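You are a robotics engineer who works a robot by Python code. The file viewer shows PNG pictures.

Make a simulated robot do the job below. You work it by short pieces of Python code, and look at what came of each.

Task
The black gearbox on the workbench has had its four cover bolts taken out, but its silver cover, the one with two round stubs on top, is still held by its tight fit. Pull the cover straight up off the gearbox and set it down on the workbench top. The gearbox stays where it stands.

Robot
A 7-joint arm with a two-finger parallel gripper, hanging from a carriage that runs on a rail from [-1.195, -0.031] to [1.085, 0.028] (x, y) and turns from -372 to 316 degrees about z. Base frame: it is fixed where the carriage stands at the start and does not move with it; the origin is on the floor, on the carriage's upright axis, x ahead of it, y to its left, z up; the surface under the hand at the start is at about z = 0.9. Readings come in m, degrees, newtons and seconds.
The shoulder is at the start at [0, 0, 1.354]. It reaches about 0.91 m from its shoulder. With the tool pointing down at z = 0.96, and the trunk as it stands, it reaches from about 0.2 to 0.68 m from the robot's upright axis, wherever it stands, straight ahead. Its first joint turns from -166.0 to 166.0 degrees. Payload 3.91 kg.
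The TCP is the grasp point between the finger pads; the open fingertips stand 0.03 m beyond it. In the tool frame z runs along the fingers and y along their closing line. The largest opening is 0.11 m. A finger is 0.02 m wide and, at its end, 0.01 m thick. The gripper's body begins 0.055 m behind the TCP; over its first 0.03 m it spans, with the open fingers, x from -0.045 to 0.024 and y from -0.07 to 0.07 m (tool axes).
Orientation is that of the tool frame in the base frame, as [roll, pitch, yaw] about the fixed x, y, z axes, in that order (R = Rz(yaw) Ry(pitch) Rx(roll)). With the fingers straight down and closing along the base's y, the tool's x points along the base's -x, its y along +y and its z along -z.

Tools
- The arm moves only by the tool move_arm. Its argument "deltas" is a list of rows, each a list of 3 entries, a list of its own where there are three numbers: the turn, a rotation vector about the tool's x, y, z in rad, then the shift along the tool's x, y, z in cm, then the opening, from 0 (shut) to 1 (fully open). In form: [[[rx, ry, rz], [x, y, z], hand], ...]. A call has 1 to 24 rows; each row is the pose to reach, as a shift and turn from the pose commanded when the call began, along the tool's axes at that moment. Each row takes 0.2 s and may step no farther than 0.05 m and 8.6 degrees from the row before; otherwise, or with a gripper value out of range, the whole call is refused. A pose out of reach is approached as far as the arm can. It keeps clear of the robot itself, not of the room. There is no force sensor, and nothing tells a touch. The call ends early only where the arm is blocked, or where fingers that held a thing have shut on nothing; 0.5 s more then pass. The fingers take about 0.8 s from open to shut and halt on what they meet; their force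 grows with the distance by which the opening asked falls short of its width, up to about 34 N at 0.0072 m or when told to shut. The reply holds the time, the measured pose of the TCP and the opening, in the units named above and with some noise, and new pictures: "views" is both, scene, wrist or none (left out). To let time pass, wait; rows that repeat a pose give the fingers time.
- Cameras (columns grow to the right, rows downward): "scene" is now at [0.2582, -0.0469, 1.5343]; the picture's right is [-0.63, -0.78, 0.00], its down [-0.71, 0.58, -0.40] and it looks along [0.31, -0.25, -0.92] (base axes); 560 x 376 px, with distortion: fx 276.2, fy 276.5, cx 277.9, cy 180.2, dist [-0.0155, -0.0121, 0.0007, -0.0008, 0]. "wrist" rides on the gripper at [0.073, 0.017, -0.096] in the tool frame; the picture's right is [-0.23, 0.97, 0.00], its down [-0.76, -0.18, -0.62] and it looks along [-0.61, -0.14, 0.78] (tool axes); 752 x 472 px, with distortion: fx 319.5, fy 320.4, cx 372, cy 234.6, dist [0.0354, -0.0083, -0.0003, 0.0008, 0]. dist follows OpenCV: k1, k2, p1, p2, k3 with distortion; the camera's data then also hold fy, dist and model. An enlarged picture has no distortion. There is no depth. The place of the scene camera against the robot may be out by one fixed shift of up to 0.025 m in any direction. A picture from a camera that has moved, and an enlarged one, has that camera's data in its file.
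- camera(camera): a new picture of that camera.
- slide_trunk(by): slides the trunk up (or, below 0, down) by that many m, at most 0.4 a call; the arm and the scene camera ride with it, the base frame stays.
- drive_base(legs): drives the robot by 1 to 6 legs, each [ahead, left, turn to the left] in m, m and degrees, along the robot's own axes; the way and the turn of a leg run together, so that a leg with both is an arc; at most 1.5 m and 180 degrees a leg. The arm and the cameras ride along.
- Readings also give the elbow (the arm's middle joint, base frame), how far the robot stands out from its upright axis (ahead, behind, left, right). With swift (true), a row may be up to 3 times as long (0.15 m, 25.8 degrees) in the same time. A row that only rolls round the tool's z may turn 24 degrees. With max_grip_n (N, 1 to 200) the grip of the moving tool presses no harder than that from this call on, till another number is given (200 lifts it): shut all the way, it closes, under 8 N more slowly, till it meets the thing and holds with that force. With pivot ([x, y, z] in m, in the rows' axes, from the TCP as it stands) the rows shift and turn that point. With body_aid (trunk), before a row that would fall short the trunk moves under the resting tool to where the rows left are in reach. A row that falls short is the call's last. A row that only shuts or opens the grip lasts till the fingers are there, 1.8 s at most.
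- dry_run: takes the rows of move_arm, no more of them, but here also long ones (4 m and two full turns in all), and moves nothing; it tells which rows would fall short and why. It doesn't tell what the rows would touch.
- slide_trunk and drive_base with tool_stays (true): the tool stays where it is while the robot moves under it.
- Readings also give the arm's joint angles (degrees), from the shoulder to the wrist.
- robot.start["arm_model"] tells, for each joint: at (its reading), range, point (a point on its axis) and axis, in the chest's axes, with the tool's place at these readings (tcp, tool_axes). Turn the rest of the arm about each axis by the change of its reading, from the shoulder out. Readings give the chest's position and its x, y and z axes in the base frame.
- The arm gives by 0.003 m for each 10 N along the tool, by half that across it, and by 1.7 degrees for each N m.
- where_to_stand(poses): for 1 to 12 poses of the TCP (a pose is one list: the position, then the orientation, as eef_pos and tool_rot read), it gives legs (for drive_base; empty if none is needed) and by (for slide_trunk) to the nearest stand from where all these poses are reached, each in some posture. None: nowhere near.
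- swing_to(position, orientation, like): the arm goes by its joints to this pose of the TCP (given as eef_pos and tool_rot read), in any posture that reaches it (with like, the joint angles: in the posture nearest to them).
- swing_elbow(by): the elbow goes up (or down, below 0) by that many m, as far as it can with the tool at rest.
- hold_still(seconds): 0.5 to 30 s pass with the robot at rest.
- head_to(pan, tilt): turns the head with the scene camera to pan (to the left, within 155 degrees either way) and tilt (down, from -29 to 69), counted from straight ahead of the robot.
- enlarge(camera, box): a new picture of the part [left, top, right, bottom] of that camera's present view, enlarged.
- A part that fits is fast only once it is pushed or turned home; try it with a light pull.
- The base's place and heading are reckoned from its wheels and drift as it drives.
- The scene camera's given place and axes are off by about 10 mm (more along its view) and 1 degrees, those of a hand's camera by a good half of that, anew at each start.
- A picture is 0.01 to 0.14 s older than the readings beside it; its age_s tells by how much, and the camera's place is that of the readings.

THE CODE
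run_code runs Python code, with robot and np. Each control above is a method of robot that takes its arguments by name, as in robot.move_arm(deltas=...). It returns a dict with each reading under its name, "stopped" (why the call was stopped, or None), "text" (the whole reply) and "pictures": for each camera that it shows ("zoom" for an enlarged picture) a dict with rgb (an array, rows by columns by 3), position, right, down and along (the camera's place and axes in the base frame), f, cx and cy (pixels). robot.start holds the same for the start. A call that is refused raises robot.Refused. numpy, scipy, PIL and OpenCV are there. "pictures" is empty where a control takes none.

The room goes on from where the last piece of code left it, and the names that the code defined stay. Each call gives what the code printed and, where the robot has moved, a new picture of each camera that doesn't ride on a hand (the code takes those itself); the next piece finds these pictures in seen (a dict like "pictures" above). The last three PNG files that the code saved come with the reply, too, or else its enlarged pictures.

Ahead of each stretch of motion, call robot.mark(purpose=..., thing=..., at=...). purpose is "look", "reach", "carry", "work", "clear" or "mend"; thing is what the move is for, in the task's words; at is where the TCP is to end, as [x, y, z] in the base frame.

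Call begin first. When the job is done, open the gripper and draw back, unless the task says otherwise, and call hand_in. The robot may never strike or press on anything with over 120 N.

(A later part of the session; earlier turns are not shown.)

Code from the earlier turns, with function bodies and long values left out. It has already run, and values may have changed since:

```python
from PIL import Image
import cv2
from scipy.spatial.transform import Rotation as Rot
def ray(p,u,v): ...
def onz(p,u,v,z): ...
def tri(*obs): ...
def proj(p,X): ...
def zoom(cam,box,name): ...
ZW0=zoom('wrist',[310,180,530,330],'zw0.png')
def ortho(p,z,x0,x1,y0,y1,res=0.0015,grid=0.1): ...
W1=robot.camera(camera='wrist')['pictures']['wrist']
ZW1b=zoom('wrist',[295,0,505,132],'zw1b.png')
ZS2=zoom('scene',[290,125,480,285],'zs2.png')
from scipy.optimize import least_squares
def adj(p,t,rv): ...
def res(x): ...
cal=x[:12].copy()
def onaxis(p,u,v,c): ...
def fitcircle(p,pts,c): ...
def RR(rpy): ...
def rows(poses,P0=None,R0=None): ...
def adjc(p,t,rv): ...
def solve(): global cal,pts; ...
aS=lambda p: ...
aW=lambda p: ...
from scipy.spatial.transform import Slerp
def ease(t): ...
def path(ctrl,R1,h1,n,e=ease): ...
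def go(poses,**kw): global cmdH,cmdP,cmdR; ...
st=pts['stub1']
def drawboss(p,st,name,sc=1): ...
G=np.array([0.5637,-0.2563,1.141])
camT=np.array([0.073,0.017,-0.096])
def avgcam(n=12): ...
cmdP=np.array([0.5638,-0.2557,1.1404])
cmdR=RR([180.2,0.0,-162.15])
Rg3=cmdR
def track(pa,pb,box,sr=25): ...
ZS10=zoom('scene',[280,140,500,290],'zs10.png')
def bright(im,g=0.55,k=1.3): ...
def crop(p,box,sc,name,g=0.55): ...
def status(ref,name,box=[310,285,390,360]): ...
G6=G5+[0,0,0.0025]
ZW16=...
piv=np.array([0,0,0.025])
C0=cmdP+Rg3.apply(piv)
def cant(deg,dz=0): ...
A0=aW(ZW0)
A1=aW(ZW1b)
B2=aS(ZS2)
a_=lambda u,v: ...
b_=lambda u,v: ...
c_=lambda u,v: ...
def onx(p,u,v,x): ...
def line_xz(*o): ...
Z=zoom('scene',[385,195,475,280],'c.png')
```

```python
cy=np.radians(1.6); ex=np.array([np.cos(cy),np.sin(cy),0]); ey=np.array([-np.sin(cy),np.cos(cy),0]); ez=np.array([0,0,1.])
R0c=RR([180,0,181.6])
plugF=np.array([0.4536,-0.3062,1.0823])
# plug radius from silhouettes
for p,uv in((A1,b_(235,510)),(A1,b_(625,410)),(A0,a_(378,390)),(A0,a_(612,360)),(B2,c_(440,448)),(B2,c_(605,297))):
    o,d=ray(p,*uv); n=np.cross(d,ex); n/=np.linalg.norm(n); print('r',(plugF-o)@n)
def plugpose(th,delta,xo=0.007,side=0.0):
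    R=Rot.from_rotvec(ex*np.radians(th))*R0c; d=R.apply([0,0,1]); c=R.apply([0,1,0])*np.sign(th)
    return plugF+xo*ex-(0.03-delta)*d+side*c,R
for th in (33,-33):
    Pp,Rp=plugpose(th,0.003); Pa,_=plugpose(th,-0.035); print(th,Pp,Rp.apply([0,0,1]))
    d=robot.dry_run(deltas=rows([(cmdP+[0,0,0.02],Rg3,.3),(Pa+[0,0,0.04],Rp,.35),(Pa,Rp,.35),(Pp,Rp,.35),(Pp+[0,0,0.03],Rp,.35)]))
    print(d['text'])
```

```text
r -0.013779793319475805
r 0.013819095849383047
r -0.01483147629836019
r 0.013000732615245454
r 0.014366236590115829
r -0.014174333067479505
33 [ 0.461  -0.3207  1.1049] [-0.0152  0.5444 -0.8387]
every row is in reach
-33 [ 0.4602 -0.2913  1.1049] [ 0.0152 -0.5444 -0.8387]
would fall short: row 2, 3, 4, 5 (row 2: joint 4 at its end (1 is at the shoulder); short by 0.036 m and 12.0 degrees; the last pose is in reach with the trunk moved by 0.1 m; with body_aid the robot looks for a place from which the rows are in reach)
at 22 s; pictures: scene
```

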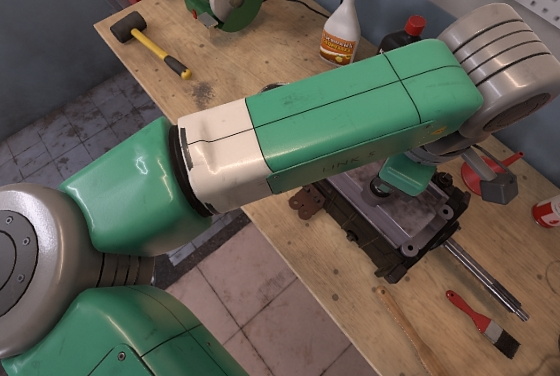

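```python
TH=30
Pa,Rp=plugpose(TH,-0.022,side=0.0045)
robot.mark(purpose='mend',thing='silver cover',at=plugpose(TH,0.002)[0].tolist())
p0,r0=cmdP.copy(),cmdR
cmdH=0.36
pp=path([p0+[-0.005,0,0.02],Pa+[0.0,-0.02,0.06],Pa],Rp,0.36,10)
r=go([(p0,r0,0.36),(p0,r0,0.36)]+pp,views='wrist')
W20=r['pictures']['wrist']; Image.fromarray(W20['rgb']).save('w20.png')
def drawplug(p,F,name,sc=1.3,g=0.6):
    im=bright(p['rgb'],g).copy()
    for xo,rad,col in((0,0.012,(0,255,0)),(0.002,0.014,(255,255,0)),(0.02,0.014,(0,255,255))):
        for a in np.linspace(0,2*np.pi,32):
            u,v=proj(p,F+xo*ex+rad*np.cos(a)*ey+rad*np.sin(a)*ez); cv2.circle(im,(int(round(u)),int(round(v))),1,col,-1)
    for n in('earL','earR'):
        u,v=proj(p,pts[n]); cv2.circle(im,(int(round(u)),int(round(v))),2,(0,255,0),-1)
    for sy in(-1,1):
        for xx in(-0.009,0.009):
            for yy in (0,0.009):
                u,v=proj(p,np.array(r['eef_pos'])+RR(r['tool_rot']).apply([xx,sy*(yy+r['opening']/2),0.03])); cv2.circle(im,(int(u),int(v)),3,(255,0,0),1)
    Image.fromarray(im).resize((int(im.shape[1]*sc),int(im.shape[0]*sc)),Image.BICUBIC).save(name)
ZW20=zoom('wrist',[245,70,535,250],'zw20.png'); drawplug(aW(ZW20),plugF,'zw20.png',1.5)
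ZS20=zoom('scene',[385,180,485,270],'zs20.png'); drawplug(aS(ZS20),plugF,'zs20.png',2)
P20=np.array(r['eef_pos']);R20=RR(r['tool_rot'])
```

```text
time: 24.8
eef_pos: [0.4612, -0.3267, 1.1294]
tool_rot: [149.9, -0.2, -178.4]
opening: 0.0394
joint angles: [18.1, 97.5, 102.8, 108.6, -111.1, -99.8, -126.1]
elbow: [0.6284, -0.1362, 1.3906]
joints allow a turn about the tool's z of: [300.0, -50.0]
trunk travel left (down, up): [-0.276, 0.304]
robot x, y, heading: [0.3009, 0.0095, 0.3]
stands out: [0.402, 0.094, 0.094, 0.504]
chest position: [0.3019, 0.0085, 1.3518]
chest axes: [[1.0, 0.0038, 0.0], [-0.0038, 1.0, 0.0], [0.0, 0.0, 1.0]]
head pan, tilt: [-38.9, 66.6]
stopped None cmd [ 0.4612 -0.3281  1.1296] err [-0.      0.0014 -0.0002]
zw20.png (472, 752, 3)
zs20.png (375, 560, 3)
at 25 s; pictures: scene, w20.png, zw20.png, zs20.png
```

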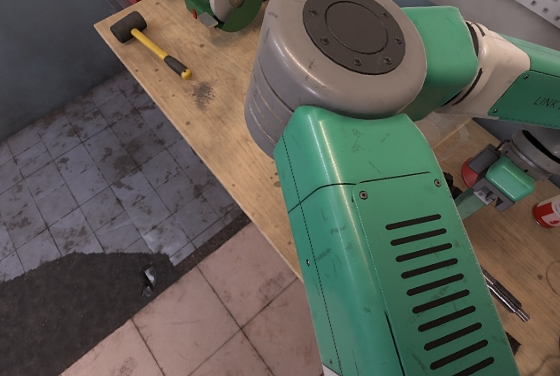

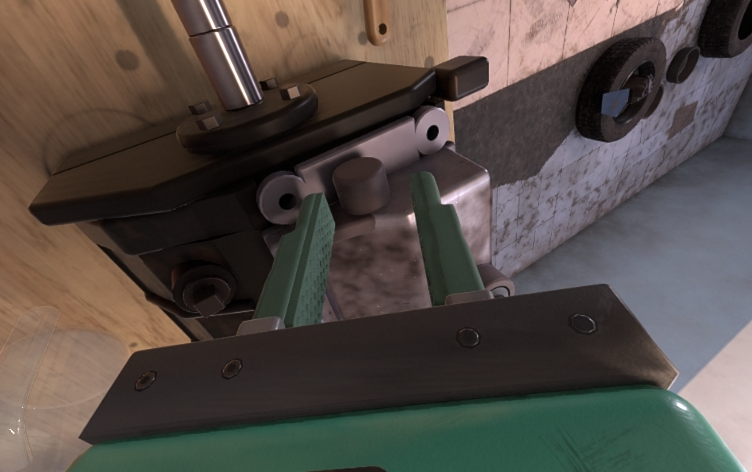

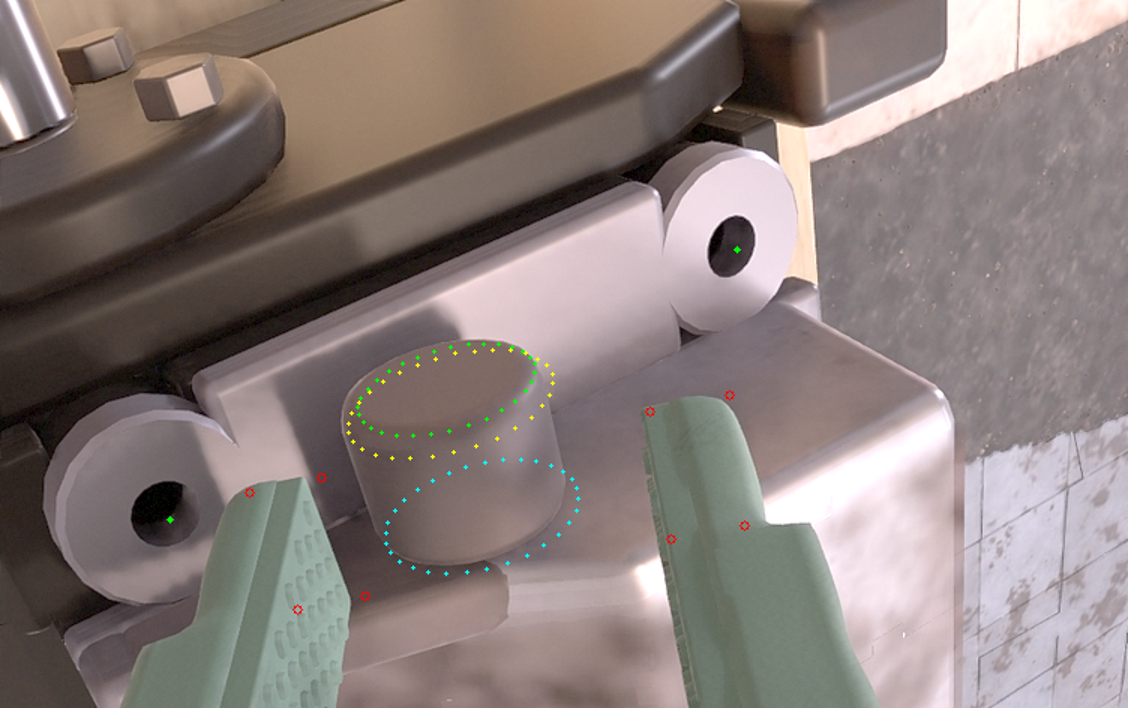

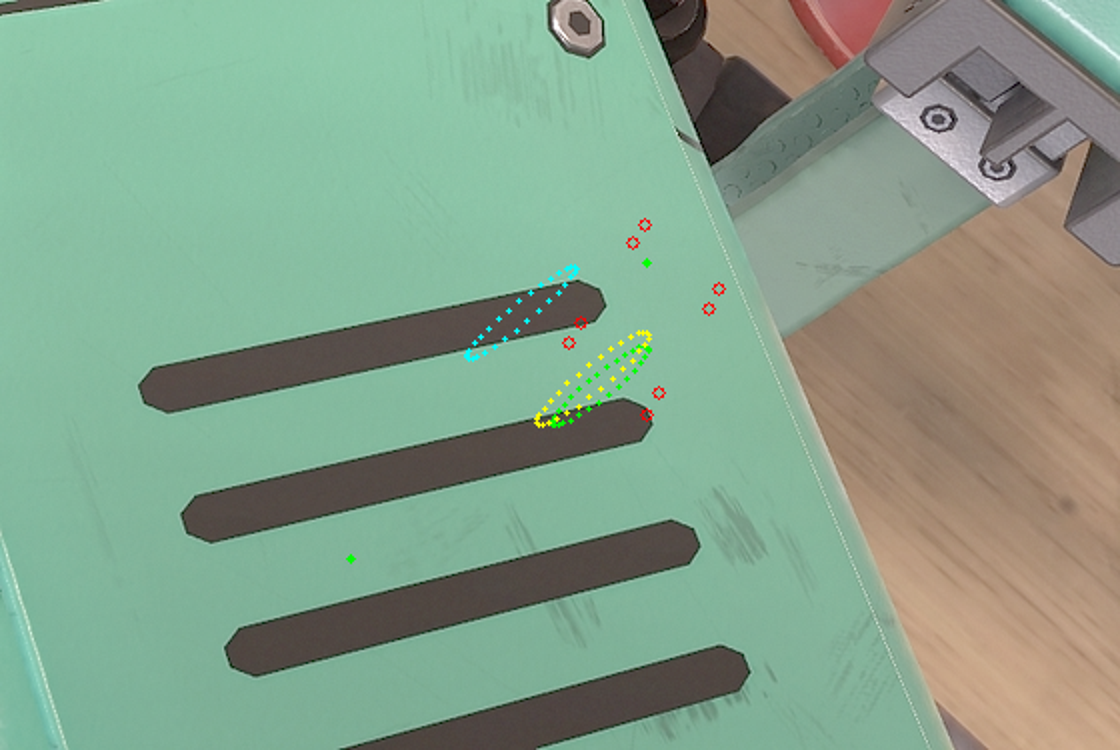

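```python
Pg,Rp=plugpose(TH,0.0022,xo=0.006,side=0.0005)
r=go(path([Pg],Rp,0.32,4),views='wrist')
W21=r['pictures']['wrist']
ZW21=zoom('wrist',[245,100,535,280],'zw21.png'); drawplug(aW(ZW21),plugF,'zw21.png',1.5)
```

```text
time: 25.8
eef_pos: [0.458, -0.32, 1.1093]
tool_rot: [149.8, 0.0, -178.3]
opening: 0.0357
joint angles: [17.8, 95.7, 104.7, 109.7, -108.9, -98.5, -126.9]
elbow: [0.6292, -0.1348, 1.3791]
joints allow a turn about the tool's z of: [300.0, -50.0]
trunk travel left (down, up): [-0.276, 0.304]
robot x, y, heading: [0.3009, 0.0095, 0.3]
stands out: [0.403, 0.094, 0.094, 0.498]
chest position: [0.3018, 0.0081, 1.3519]
chest axes: [[1.0, 0.0037, -0.0001], [-0.0037, 1.0, -0.0004], [0.0001, 0.0004, 1.0]]
head pan, tilt: [-38.9, 66.6]
stopped None cmd [ 0.46   -0.3195  1.1066] err [-0.002  -0.0005  0.0027]
zw21.png (472, 752, 3)
at 26 s; pictures: scene, zw21.png
```

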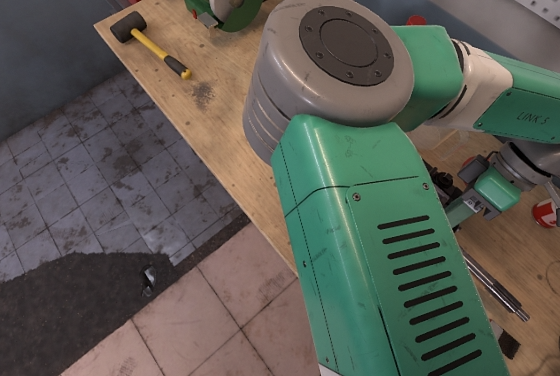

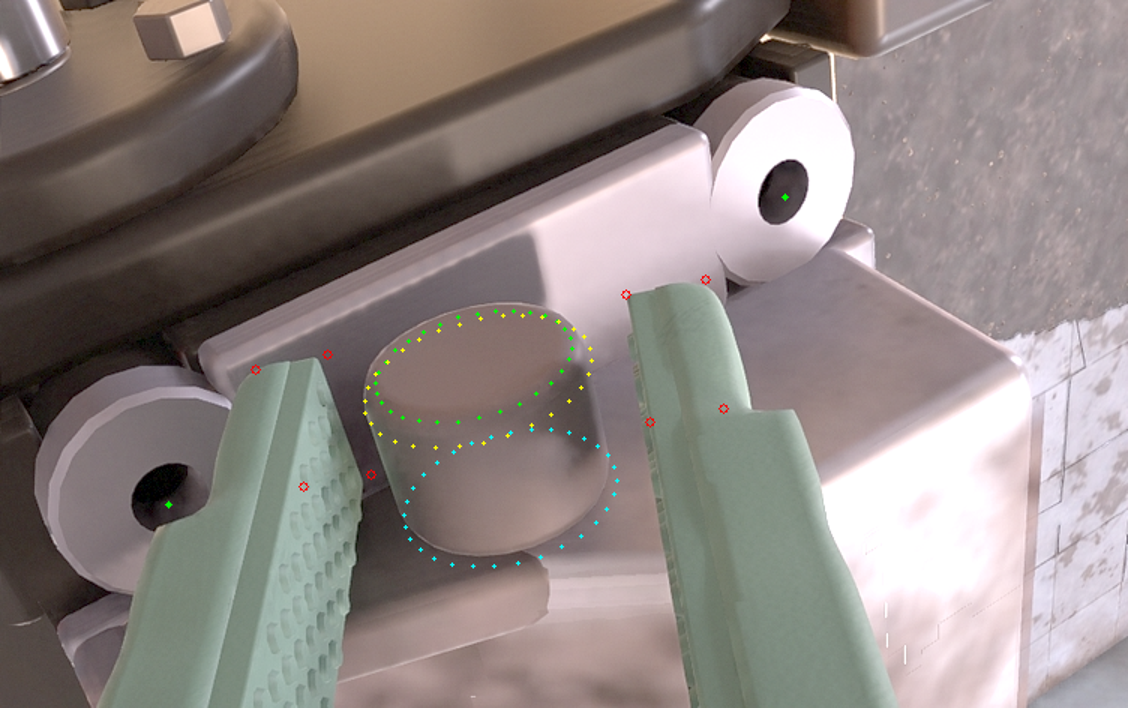

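```python
print('cam-based TCP',W21['position']-Rp.apply(camT)-Pg)
r=go([(Pg,Rp,0.0)],views='wrist')
W22=r['pictures']['wrist']; print('cam-based TCP',W22['position']-Rp.apply(camT)-Pg)
ZW22=zoom('wrist',[245,100,535,280],'zw22.png'); drawplug(aW(ZW22),plugF,'zw22.png',1.5)
```

```text
cam-based TCP [-0.0014 -0.0002  0.0015]
time: 26.4
eef_pos: [0.4591, -0.3207, 1.1077]
tool_rot: [150.1, -0.1, -178.3]
opening: 0.0272
joint angles: [17.7, 95.6, 104.6, 109.8, -108.7, -98.2, -126.9]
elbow: [0.6292, -0.1348, 1.3791]
joints allow a turn about the tool's z of: [300.0, -50.0]
trunk travel left (down, up): [-0.276, 0.304]
robot x, y, heading: [0.301, 0.0095, 0.3]
stands out: [0.404, 0.094, 0.094, 0.497]
chest position: [0.302, 0.008, 1.3518]
chest axes: [[1.0, 0.0038, 0.0], [-0.0038, 1.0, -0.0006], [0.0, 0.0006, 1.0]]
head pan, tilt: [-38.9, 66.6]
stopped None cmd [ 0.46   -0.3195  1.1066] err [-0.0009 -0.0012  0.0011]
cam-based TCP [ 0.0001 -0.0013  0.0014]
zw22.png (472, 752, 3)
at 26 s; pictures: scene, zw22.png
```

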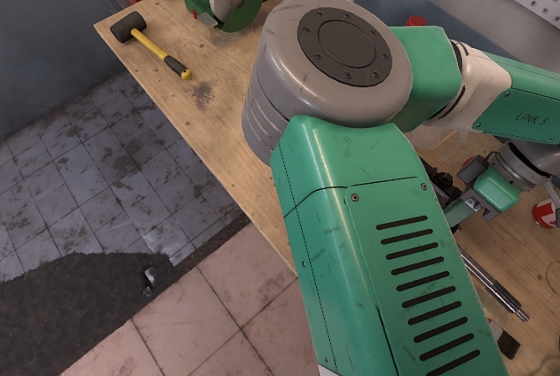

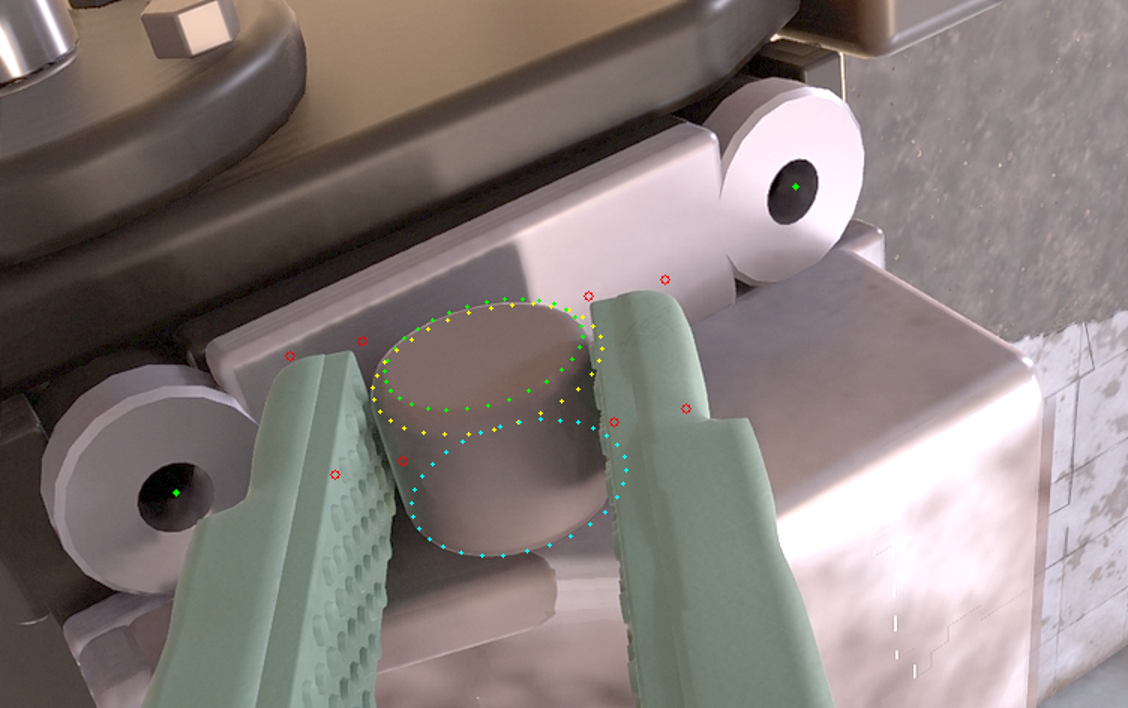

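```python
cc=Rp.apply([0,1,0]); dd=Rp.apply([0,0,1])
robot.mark(purpose='work',thing='silver cover',at=(Pg+[0,0,0.012]).tolist())
def stat2(name):
    Z=zoom('wrist',[245,100,535,280],name)
    t={n:track(ZW22,Z,b,60) for n,b in dict(plug=[275,195,385,380],earL=[490,90,570,180],bolt=[95,10,170,65],block=[520,5,660,50]).items()}
    print(t); Image.fromarray(bright(Z['rgb'],0.6)).resize((1128,708),Image.BICUBIC).save(name); return Z,t
first=True
for a,b in ((0.005,0.0066),(0.0072,0.0074),(0.009,0.008)):
    tgt=Pg+a*cc-b*dd
    r=go(([(Pg+0.6*a*cc-0.4*b*dd,Rp,0.0)] if first else [])+[(tgt,Rp,0.0)],views='wrist'); first=False
    ZW23,t=stat2('zw23.png')
    if r['stopped'] or np.hypot(*t['plug'][:2])>5 or np.hypot(*t['bolt'][:2])>8 or r['eef_pos'][2]>1.1115: break
W23=r['pictures']['wrist']; Image.fromarray(W23['rgb']).save('w23.png'); Image.fromarray(W22['rgb']).save('w22.png')
```

```text
time: 27.3
eef_pos: [0.459, -0.3174, 1.1117]
tool_rot: [150.1, -0.6, -178.8]
opening: 0.0273
joint angles: [17.2, 95.9, 104.0, 110.3, -109.1, -98.6, -126.4]
elbow: [0.6303, -0.1318, 1.3806]
joints allow a turn about the tool's z of: [300.0, -50.0]
trunk travel left (down, up): [-0.276, 0.304]
robot x, y, heading: [0.3009, 0.0095, 0.3]
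stands out: [0.404, 0.094, 0.094, 0.495]
chest position: [0.3017, 0.0085, 1.3518]
chest axes: [[1.0, 0.0039, -0.0003], [-0.0039, 1.0, 0.0], [0.0003, 0.0, 1.0]]
head pan, tilt: [-38.9, 66.5]
stopped None cmd [ 0.4599 -0.3185  1.1148] err [-0.0009  0.0011 -0.0031]
zw23.png (472, 752, 3)
{'plug': (-0.02, -0.1, 0.985), 'earL': (-1.83, -0.47, 0.987), 'bolt': (-19.0, 3.41, 0.992), 'block': (-21.99, -0.99, 0.857)}
at 27 s; pictures: scene, zw23.png, w23.png, w22.png
```

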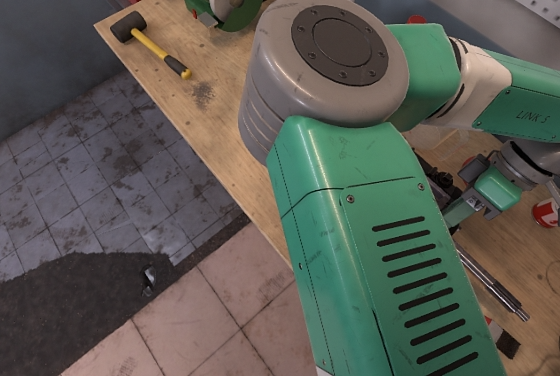

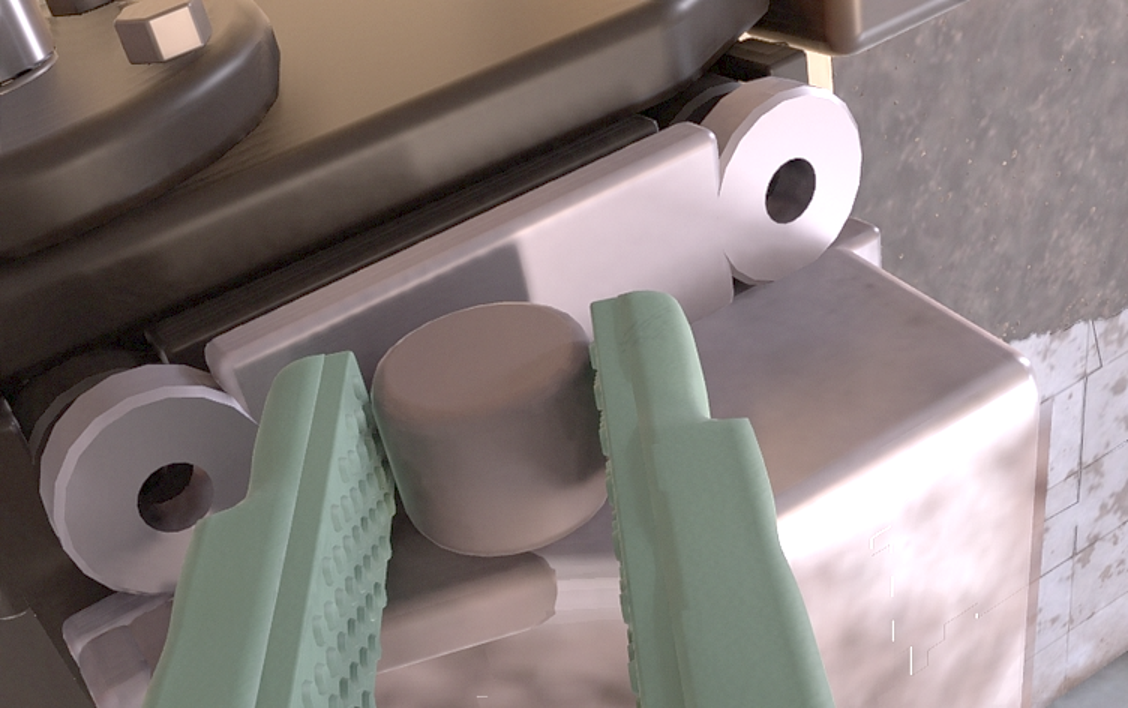

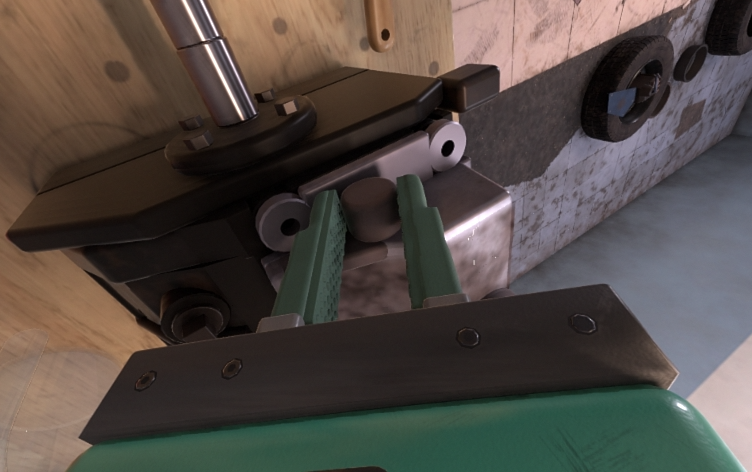

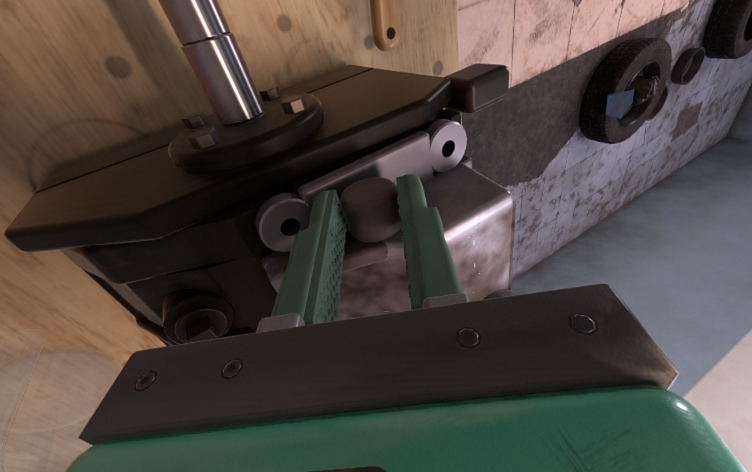

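```python
am=robot.start['arm_model']
def fk(q):
    P=np.array(am['tcp']);M=np.array(am['tool_axes']).T
    for i in range(6,-1,-1):
        R=Rot.from_rotvec(np.array(am['axis'][i])*np.radians(q[i]-am['at'][i])).as_matrix(); o=np.array(am['point'][i])
        P=o+R@(P-o);M=R@M
    Rc=Rot.from_euler('z',0.0038).as_matrix()
    return Rc@P+[0.302,0.0075,1.3523],Rot.from_matrix(Rc@M).as_euler('xyz',degrees=True)
for n,q,c in (('pre',[18.1,97.5,102.8,108.6,-111.1,-99.8,-126.1],Pa),('in',[17.8,95.7,104.7,109.7,-108.9,-98.5,-126.9],Pg),('shut',[17.7,95.6,104.6,109.8,-108.7,-98.2,-126.9],Pg),('up',[17.2,95.9,104.0,110.3,-109.1,-98.6,-126.4],cmdP),
  ('hover',[-16.2,90.5,81.2,127.2,-95.8,-96.8,-129.2],[0.5634,-0.2579,1.2]),('down',[-17.0,85.8,88.7,128.1,-87.6,-93.8,-128.9],G),('pin',[-16.8,87.5,84.0,128.3,-91.8,-96.3,-129.1],G6),('pinpull',[-16.7,87.6,83.7,128.2,-92.0,-96.5,-129.0],G6+[0,0,0.009])):
    P,e=fk(q); print(n,P-np.array(c),e)
g=lambda p:cv2.cvtColor(bright(p['rgb'],0.6),cv2.COLOR_RGB2GRAY)
feat={'bench':[(118,66),(386,32),(433,68),(40,140),(85,122),(300,30),(430,25),(60,40)],'floor':[(620,105),(690,65),(600,70),(530,5),(735,30),(680,122),(560,170),(640,170)],'gb':[(192,122),(198,140),(268,95),(293,105),(190,40),(220,36),(172,160),(7,236),(506,67),(505,92),(195,325),(445,85)]}
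Aw=aW(W22); data=[]
for k,L in feat.items():
    p0=np.array(L,'f4')[:,None]; p1,ok,err=cv2.calcOpticalFlowPyrLK(g(W22),g(W23),p0,None,winSize=(21,21) if k!='gb' else (13,13),maxLevel=2)
    for a,b in zip(p0[:,0],p1[:,0]):
        X=onz(Aw,*a,0.903) if k=='bench' else onz(Aw,*a,0) if k=='floor' else onx(Aw,*a,0.43)
        if k=='gb' and a[1]<50: X=onz(Aw,*a,1.005)
        if k=='gb' and a[1]>300: X=onz(Aw,*a,1.055)
        data.append((k,X,b,a))
def rs(x,ks): return np.concatenate([proj(adj(Aw,x[:3],x[3:]),X)-b for k,X,b,a in data if k in ks])
for ks in (('bench','floor'),('gb','floor'),('gb','bench','floor')):
    so=least_squares(rs,np.zeros(6),args=(ks,),loss='soft_l1',f_scale=0.4,x_scale=1e-3); x=so.x
    arm=Pg-Aw['position']; print(ks,'TCP shift',x[:3]+np.cross(x[3:],arm),'plug shift',x[:3]+np.cross(x[3:],plugF+0.008*ex-Aw['position']),'rot',np.degrees(x[3:]),'med',np.median(np.abs(so.fun)))
print('cmd shift',cmdP-Pg)
```

```text
pre [ 0.0003  0.0004 -0.0006] [ 149.9234   -0.1937 -178.3308]
in [-0.0009 -0.0003  0.0014] [ 149.6788   -0.052  -178.3643]
shut [-0.0014 -0.0011  0.0008] [ 150.0812   -0.2044 -178.3344]
up [-0.0008 -0.0001 -0.0023] [ 150.1032   -0.5592 -178.8252]
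hover [ 0.0015 -0.0014  0.    ] [ 179.8892    0.0181 -161.9635]
down [ 0.0012 -0.0012  0.0012] [ 179.7902    0.0261 -161.8628]
pin [-0.0002 -0.0004 -0.0009] [ 179.9447   -0.013  -162.1521]
pinpull [ 0.0001 -0.0008 -0.0079] [ 179.9608    0.0436 -162.2621]
('bench', 'floor') TCP shift [-0.0006  0.0024  0.0052] plug shift [-0.0007  0.0023  0.0052] rot [-0.0788  0.5053 -0.5232] med 0.2810166043643392
('gb', 'floor') TCP shift [-0.0002  0.0024  0.0041] plug shift [-0.0003  0.0024  0.004 ] rot [-0.111   0.3367 -0.4596] med 0.2517979512802526
('gb', 'bench', 'floor') TCP shift [-0.0001  0.0022  0.0046] plug shift [-0.0002  0.0022  0.0046] rot [-0.0566  0.5345 -0.5287] med 0.32017643649362526
cmd shift [-0.      0.001   0.0082]
at 27 s; pictures: none, as the robot has not moved
```

```python
U=Pg+[-0.004,0.001,0.0135]
robot.mark(purpose='work',thing='silver cover',at=(Pg+[-0.009,0.001,0.001]).tolist())
r=go([(Pg+[0,0.001,0.0115],Rp,0.0),(Pg+[-0.001,0.001,0.0135],Rp,0.0),(U,Rp,0.0)],views='wrist')
ZW24,t=stat2('zw24.png'); W24=r['pictures']['wrist']; Image.fromarray(bright(W24['rgb'],0.7)).save('w24.png')
P,e=fk(r['joint angles']); print(P-cmdP,e)
```

```text
time: 28.1
eef_pos: [0.4576, -0.3177, 1.1184]
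tool_rot: [150.1, -0.1, -179.1]
opening: 0.0272
joint angles: [17.4, 96.3, 103.4, 110.8, -109.5, -99.0, -127.0]
elbow: [0.6285, -0.134, 1.3804]
joints allow a turn about the tool's z of: [300.0, -50.0]
trunk travel left (down, up): [-0.276, 0.304]
robot x, y, heading: [0.301, 0.0095, 0.3]
stands out: [0.405, 0.094, 0.094, 0.494]
chest position: [0.3007, 0.0079, 1.351]
chest axes: [[1.0, 0.004, 0.0006], [-0.004, 1.0, 0.0001], [-0.0006, -0.0001, 1.0]]
head pan, tilt: [-38.9, 66.5]
stopped None cmd [ 0.456  -0.3185  1.1201] err [ 0.0016  0.0008 -0.0017]
zw24.png (472, 752, 3)
{'plug': (-0.6, -1.09, 0.972), 'earL': (-7.8, -5.33, 0.962), 'bolt': (-29.9, 4.53, 0.981), 'block': (-41.04, -1.74, 0.802)}
[ 0.0002 -0.0001 -0.0021] [ 150.1483   -0.2603 -179.0703]
at 28 s; pictures: scene, zw24.png, w24.png
```

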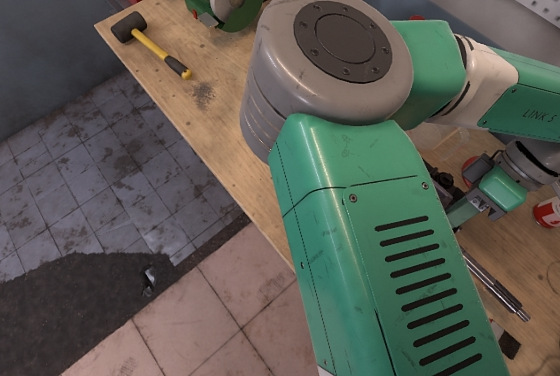

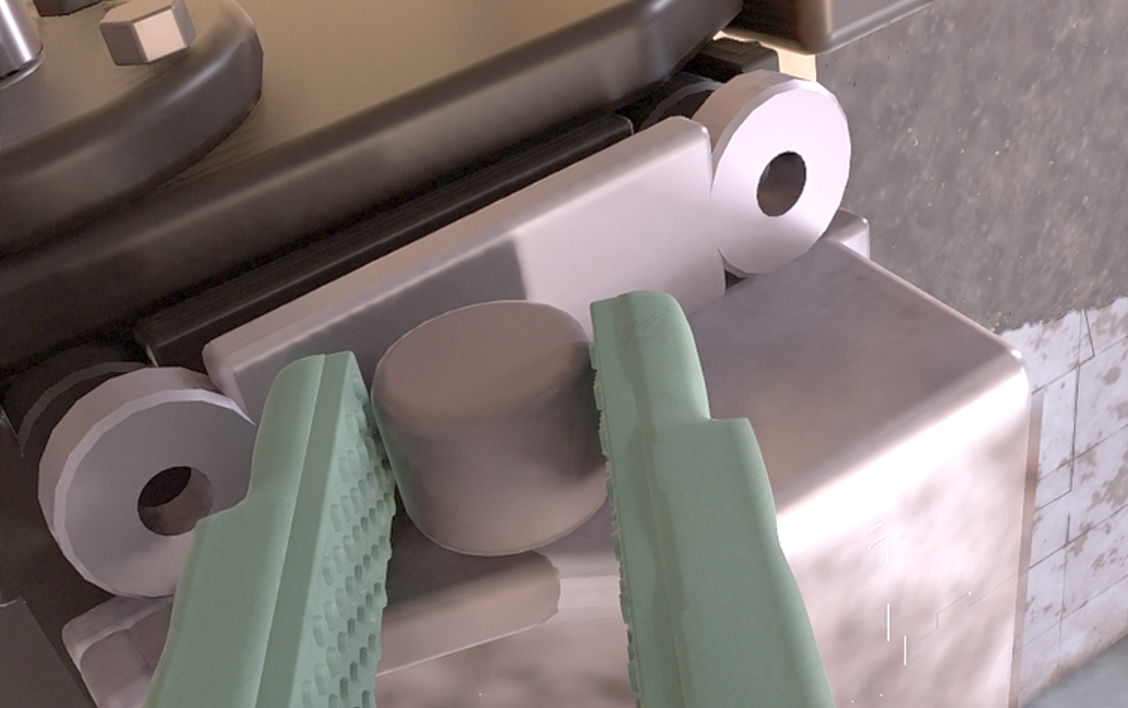

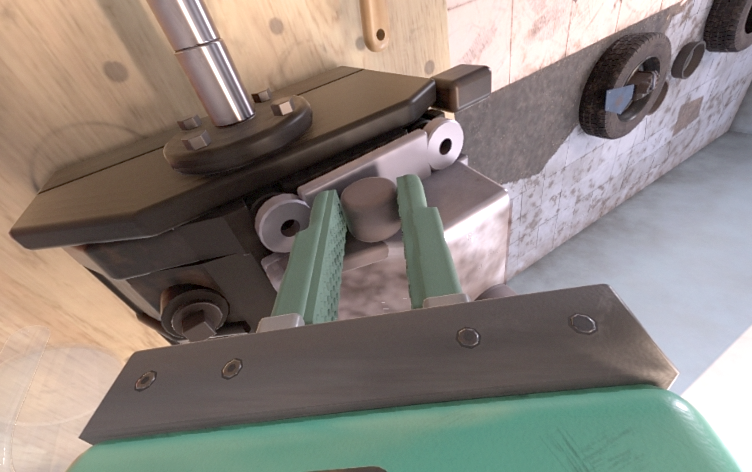

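```python
D=Pg+[-0.009,0.001,0.001]
r=go([(Pg+[-0.0075,0.001,0.012],Rp,0.0),(Pg+[-0.009,0.001,0.008],Rp,0.0),(Pg+[-0.009,0.001,0.004],Rp,0.0),(D,Rp,0.0)],views='wrist')
ZW25,t=stat2('zw25.png'); W25=r['pictures']['wrist']; Image.fromarray(bright(W25['rgb'],0.7)).save('w25.png')
P,e=fk(r['joint angles']); print(P-cmdP,e)
Rq=RR([180,0,91.6])
d=robot.dry_run(deltas=rows([(cmdP-0.03*dd,Rp,.35),([0.52,-0.29,1.2],RR([172,0,135]),.35),([0.555,-0.255,1.2],Rq,.35),([0.555,-0.255,1.164],Rq,.35),([0.555,-0.255,1.25],Rq,.35),([0.42,-0.37,1.25],Rq,.35),([0.24,-0.43,1.22],Rq,.35),([0.24,-0.43,1.0],Rq,.35)])); print(d['text'])
```

```text
time: 29.3
eef_pos: [0.4499, -0.3185, 1.1079]
tool_rot: [149.8, 0.1, -178.6]
opening: 0.0273
joint angles: [18.3, 95.4, 104.4, 110.6, -108.9, -98.5, -128.4]
elbow: [0.6287, -0.1353, 1.376]
joints allow a turn about the tool's z of: [300.0, -50.0]
trunk travel left (down, up): [-0.276, 0.304]
robot x, y, heading: [0.3008, 0.0095, 0.3]
stands out: [0.403, 0.094, 0.094, 0.496]
chest position: [0.3029, 0.0065, 1.3529]
chest axes: [[1.0, 0.0034, 0.0], [-0.0034, 1.0, -0.0001], [0.0, 0.0001, 1.0]]
head pan, tilt: [-38.9, 66.6]
stopped None cmd [ 0.451  -0.3185  1.1076] err [-0.0011 -0.      0.0003]
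zw25.png (472, 752, 3)
{'plug': (1.24, 18.45, 0.784), 'earL': (-0.56, 19.15, 0.959), 'bolt': (0.63, 45.43, 0.979), 'block': (-11.55, 6.41, 0.734)}
[-0.0002 -0.0002  0.0006] [ 149.707     0.1374 -178.4653]
every row is in reach
at 29 s; pictures: scene, zw25.png, w25.png
```

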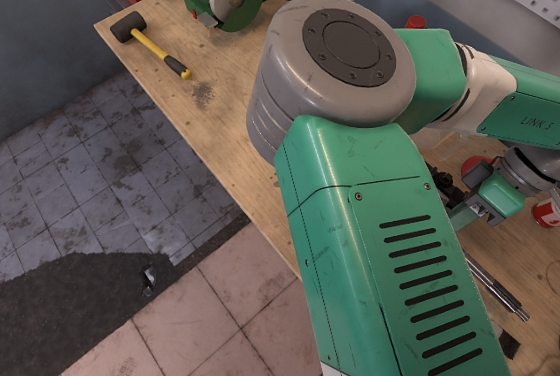

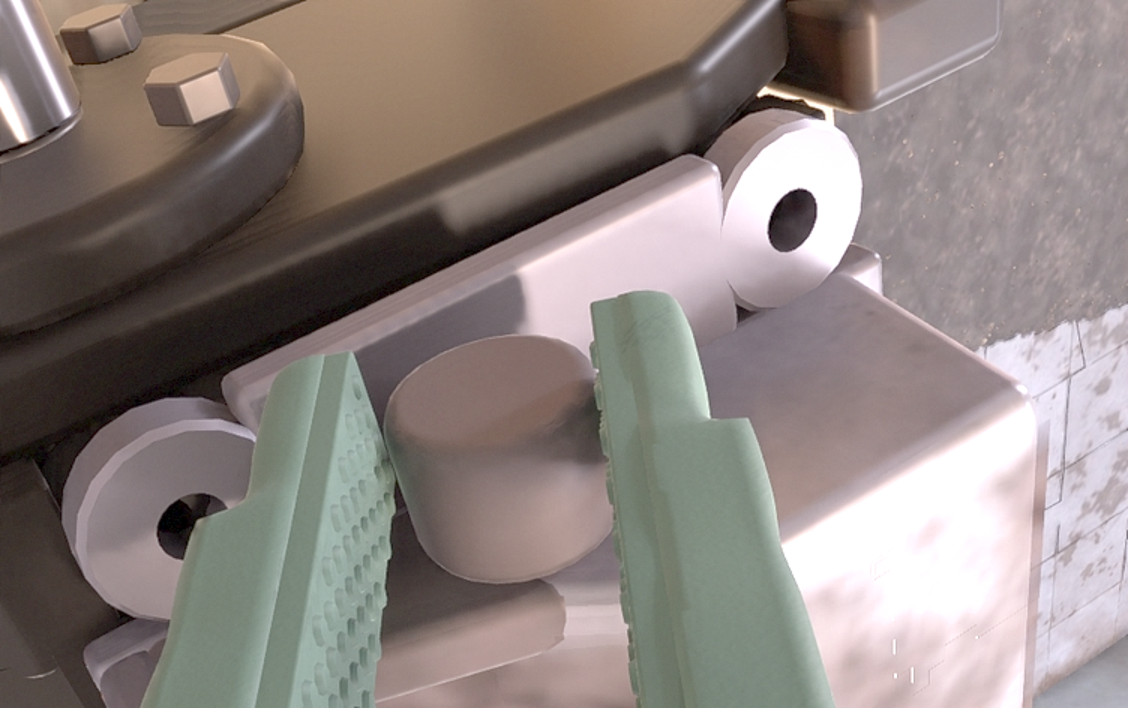

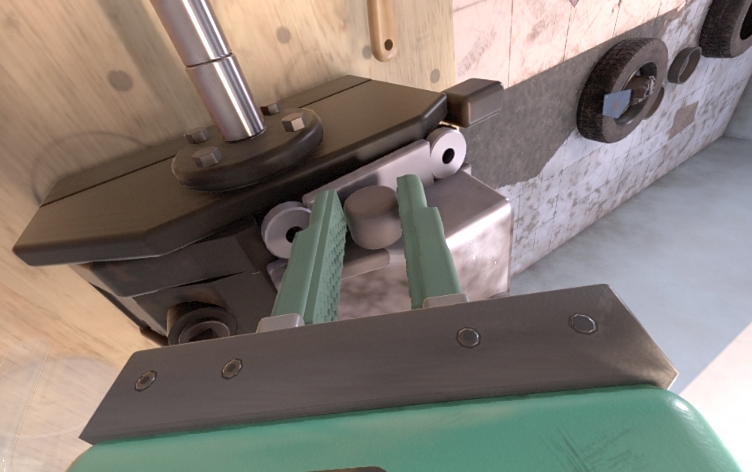

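```python
st2=st+[-0.0043,0.001,0]
H=np.array([st2[0],st2[1],1.2])
robot.mark(purpose='reach',thing='silver cover',at=[st2[0],st2[1],1.1645])
def trap(t,a=0.2):
    v=1/(1-a)
    return 0.5*v*t*t/a if t<a else 1-0.5*v*(1-t)**2/a if t>1-a else v*(t-a/2)
p0=cmdP.copy(); n=18
pp=path([p0-0.07*dd,[0.49,-0.30,1.235],H+[0,0,0.02],H],Rq,0.33,n,e=trap)
sl=Slerp([0,1],Rot.concatenate([Rp,Rq]))
pp=[(P,sl(float(np.clip(trap(np.clip((k+1-3)/(n-3),0,1)),0,1))),0.33) for k,(P,_,_) in enumerate(pp)]
for P,R,h in pp: print(P,min((P+R.apply([a,b,0.03]))[2] for a in(-.01,.01) for b in(-.028,.028)).round(4),max((P+R.apply([a,b,0.03]))[0] for a in(-.01,.01) for b in(-.028,.028)).round(4))
print(robot.dry_run(deltas=rows(pp))['text'])
```

```text
[ 0.451  -0.3195  1.1093] 1.0694 0.4613
[ 0.4513 -0.3221  1.1146] 1.0746 0.4615
[ 0.4522 -0.3255  1.1237] 1.0837 0.4624
[ 0.4546 -0.3283  1.1366] 1.0966 0.4644
[ 0.4585 -0.3287  1.1501] 1.1102 0.4704
[ 0.4638 -0.3268  1.163 ] 1.1232 0.4793
[ 0.4704 -0.323   1.1749] 1.1354 0.4899
[ 0.478  -0.3176  1.1854] 1.1464 0.501
[ 0.4866 -0.311   1.1945] 1.1562 0.5126
[ 0.496  -0.3036  1.202 ] 1.1644 0.5244
[ 0.506  -0.2955  1.2078] 1.1712 0.5362
[ 0.5165 -0.2871  1.2119] 1.1763 0.548
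[ 0.5275 -0.2785  1.2141] 1.1796 0.5594
[ 0.5387 -0.27    1.214 ] 1.1808 0.5704
[ 0.5493 -0.2622  1.2113] 1.1794 0.5801
[ 0.5563 -0.2573  1.2067] 1.1758 0.5859
[ 0.5591 -0.2555  1.2019] 1.1717 0.5877
[ 0.5593 -0.2553  1.2   ] 1.17 0.5876
every row is in reach
at 29 s; pictures: scene
```

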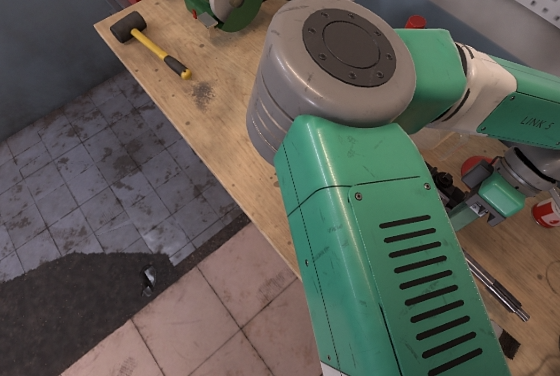

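```python
r=go([(p0,Rp,0.33)]+pp,views='wrist')
W26=r['pictures']['wrist']; Image.fromarray(W26['rgb']).save('w26.png')
P26=np.array(r['eef_pos']);R26=RR(r['tool_rot'])
ZW26=zoom('wrist',[275,95,485,235],'zw26.png'); drawboss(aW(ZW26),st2,'zw26.png')
ZS26=zoom('scene',[280,140,500,290],'zs26.png')
print({n:track(ZS10,ZS26,b,14) for n,b in dict(earL=[305,248,345,288],earR=[395,160,432,198],foot=[25,135,90,200],block=[240,300,325,360],bench=[60,260,180,350]).items()})
print(fk(r['joint angles']))
```

```text
time: 33.7
eef_pos: [0.5578, -0.2544, 1.1976]
tool_rot: [179.7, -0.3, 91.5]
opening: 0.0364
joint angles: [-16.9, 93.0, 82.9, 128.7, -96.7, -94.0, -23.5]
elbow: [0.6535, 0.0755, 1.3788]
joints allow a turn about the tool's z of: [190.0, -150.0]
trunk travel left (down, up): [-0.276, 0.304]
robot x, y, heading: [0.3009, 0.0095, 0.3]
stands out: [0.419, 0.094, 0.137, 0.315]
chest position: [0.3022, 0.0082, 1.354]
chest axes: [[1.0, 0.0038, -0.0001], [-0.0038, 1.0, 0.0002], [0.0001, -0.0002, 1.0]]
head pan, tilt: [-38.9, 66.6]
stopped None cmd [ 0.5593 -0.2553  1.2   ] err [-0.0015  0.0009 -0.0024]
zw26.png (472, 752, 3)
zs26.png (375, 560, 3)
{'earL': (-0.2, 7.25, 0.967), 'earR': (-0.08, 6.73, 0.963), 'foot': (0.03, 0.6, 0.987), 'block': (-0.34, 0.36, 0.983), 'bench': (-0.32, 0.45, 0.963)}
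(array([ 0.5587, -0.255 ,  1.1969]), array([179.7813,  -0.2809,  91.5215]))
at 34 s; pictures: scene, w26.png, zw26.png, zs26.png
```

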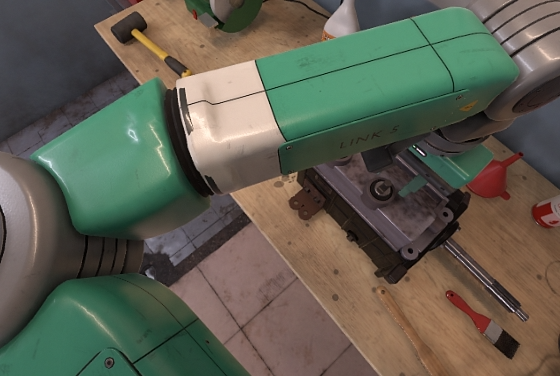

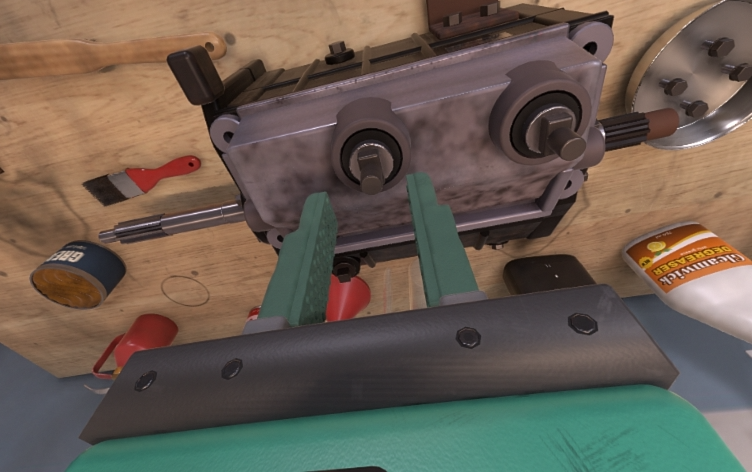

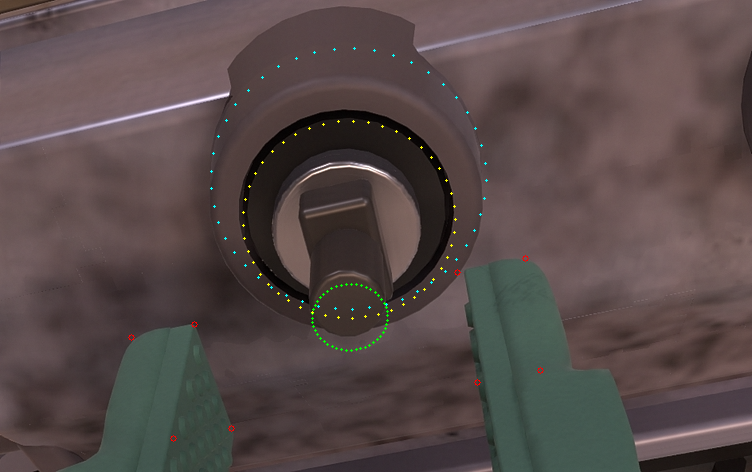

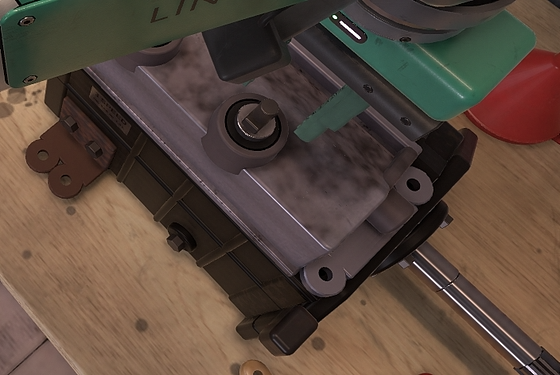

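```python
G7=np.array([0.5601,-0.2548,1.1675])
r=go(path([G7],Rq,0.25,4),views='wrist')
print(fk(r['joint angles']))
W27=r['pictures']['wrist']; print(W27['position']-Rq.apply(camT))
st2=np.array([0.5593,-0.2538,1.1562])
ZW27=zoom('wrist',[275,115,485,255],'zw27.png'); drawboss(aW(ZW27),st2,'zw27.png')
```

```text
time: 34.9
eef_pos: [0.5586, -0.2548, 1.1668]
tool_rot: [179.7, -0.3, 91.6]
opening: 0.0288
joint angles: [-16.9, 90.4, 87.2, 129.1, -91.9, -92.3, -23.6]
elbow: [0.6502, 0.0766, 1.3571]
joints allow a turn about the tool's z of: [190.0, -150.0]
trunk travel left (down, up): [-0.276, 0.304]
robot x, y, heading: [0.3009, 0.0095, 0.3]
stands out: [0.417, 0.094, 0.135, 0.316]
chest position: [0.3022, 0.0079, 1.354]
chest axes: [[1.0, 0.0038, 0.0], [-0.0038, 1.0, -0.0001], [0.0, 0.0001, 1.0]]
head pan, tilt: [-38.9, 66.6]
stopped None cmd [ 0.5601 -0.2548  1.1675] err [-0.0015  0.     -0.0007]
(array([ 0.5595, -0.2557,  1.1645]), array([179.6922,  -0.2708,  91.58  ]))
[ 0.5576 -0.2546  1.1678]
zw27.png (472, 752, 3)
at 35 s; pictures: scene, zw27.png
```

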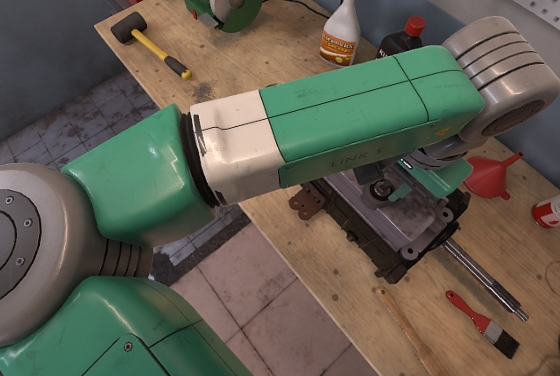

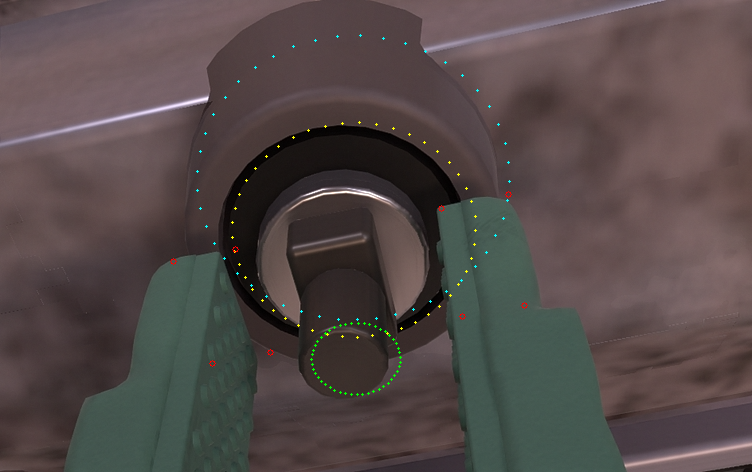

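```python
r=go([(G7,Rq,0.0)],views='wrist')
W28=r['pictures']['wrist']; ZW28=zoom('wrist',[275,115,485,255],'zw28.png'); print(fk(r['joint angles']))
if r['stopped'] is None and r['opening']<0.015:
    robot.mark(purpose='work',thing='silver cover',at=(G7+[0,0,0.09]).tolist())
    r=go(path([G7+[0,0,0.015]],Rq,0.0,5),views='wrist'); print(fk(r['joint angles']))
    W29=r['pictures']['wrist']; ZW29=zoom('wrist',[275,115,485,255],'zw29.png')
    print(track(ZW28,ZW29,[230,30,480,200],28))
    Image.fromarray(np.vstack([W28['rgb'],W29['rgb']])).save('w29.png')
    ZS29=zoom('scene',[280,140,500,290],'zs29.png')
    print({n:track(ZS26,ZS29,b,24) for n,b in dict(earL=[305,255,345,295],earR=[395,167,432,205],foot=[25,135,90,200],block=[240,305,325,350]).items()})
```

```text
time: 35.5
eef_pos: [0.5591, -0.2548, 1.1668]
tool_rot: [179.7, -0.3, 91.6]
opening: 0.0121
joint angles: [-16.9, 90.4, 87.2, 129.1, -91.9, -92.3, -23.6]
elbow: [0.6502, 0.0766, 1.3571]
joints allow a turn about the tool's z of: [190.0, -150.0]
trunk travel left (down, up): [-0.276, 0.304]
robot x, y, heading: [0.301, 0.0095, 0.3]
stands out: [0.417, 0.094, 0.135, 0.316]
chest position: [0.3024, 0.008, 1.354]
chest axes: [[1.0, 0.0038, 0.0001], [-0.0038, 1.0, 0.0], [-0.0001, 0.0, 1.0]]
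head pan, tilt: [-38.9, 66.6]
stopped None cmd [ 0.5601 -0.2548  1.1675] err [-0.001   0.     -0.0007]
zw28.png (472, 752, 3)
(array([ 0.5595, -0.2557,  1.1645]), array([179.6922,  -0.2708,  91.58  ]))
time: 36.9
eef_pos: [0.5594, -0.2541, 1.1754]
tool_rot: [-179.9, -0.2, 91.5]
opening: 0.0114
joint angles: [-17.3, 91.5, 86.1, 129.0, -93.6, -92.2, -23.1]
elbow: [0.6541, 0.0786, 1.3671]
joints allow a turn about the tool's z of: [190.0, -150.0]
trunk travel left (down, up): [-0.276, 0.304]
robot x, y, heading: [0.3009, 0.0095, 0.3]
stands out: [0.417, 0.094, 0.138, 0.313]
chest position: [0.302, 0.0082, 1.3541]
chest axes: [[1.0, 0.0038, -0.0002], [-0.0038, 1.0, 0.0003], [0.0002, -0.0003, 1.0]]
head pan, tilt: [-38.9, 66.6]
stopped None cmd [ 0.5601 -0.2548  1.1825] err [-0.0007  0.0007 -0.0071]
(array([ 0.5604, -0.2546,  1.174 ]), array([179.9407,  -0.0916,  91.5013]))
zw29.png (472, 752, 3)
(2.17, -22.02, 0.909)
zs29.png (375, 560, 3)
{'earL': (-0.01, -0.25, 0.979), 'earR': (0.03, -0.26, 0.976), 'foot': (-0.02, -0.2, 0.994), 'block': (-0.09, -0.36, 0.985)}
at 37 s; pictures: scene, zw29.png, w29.png, zs29.png
```

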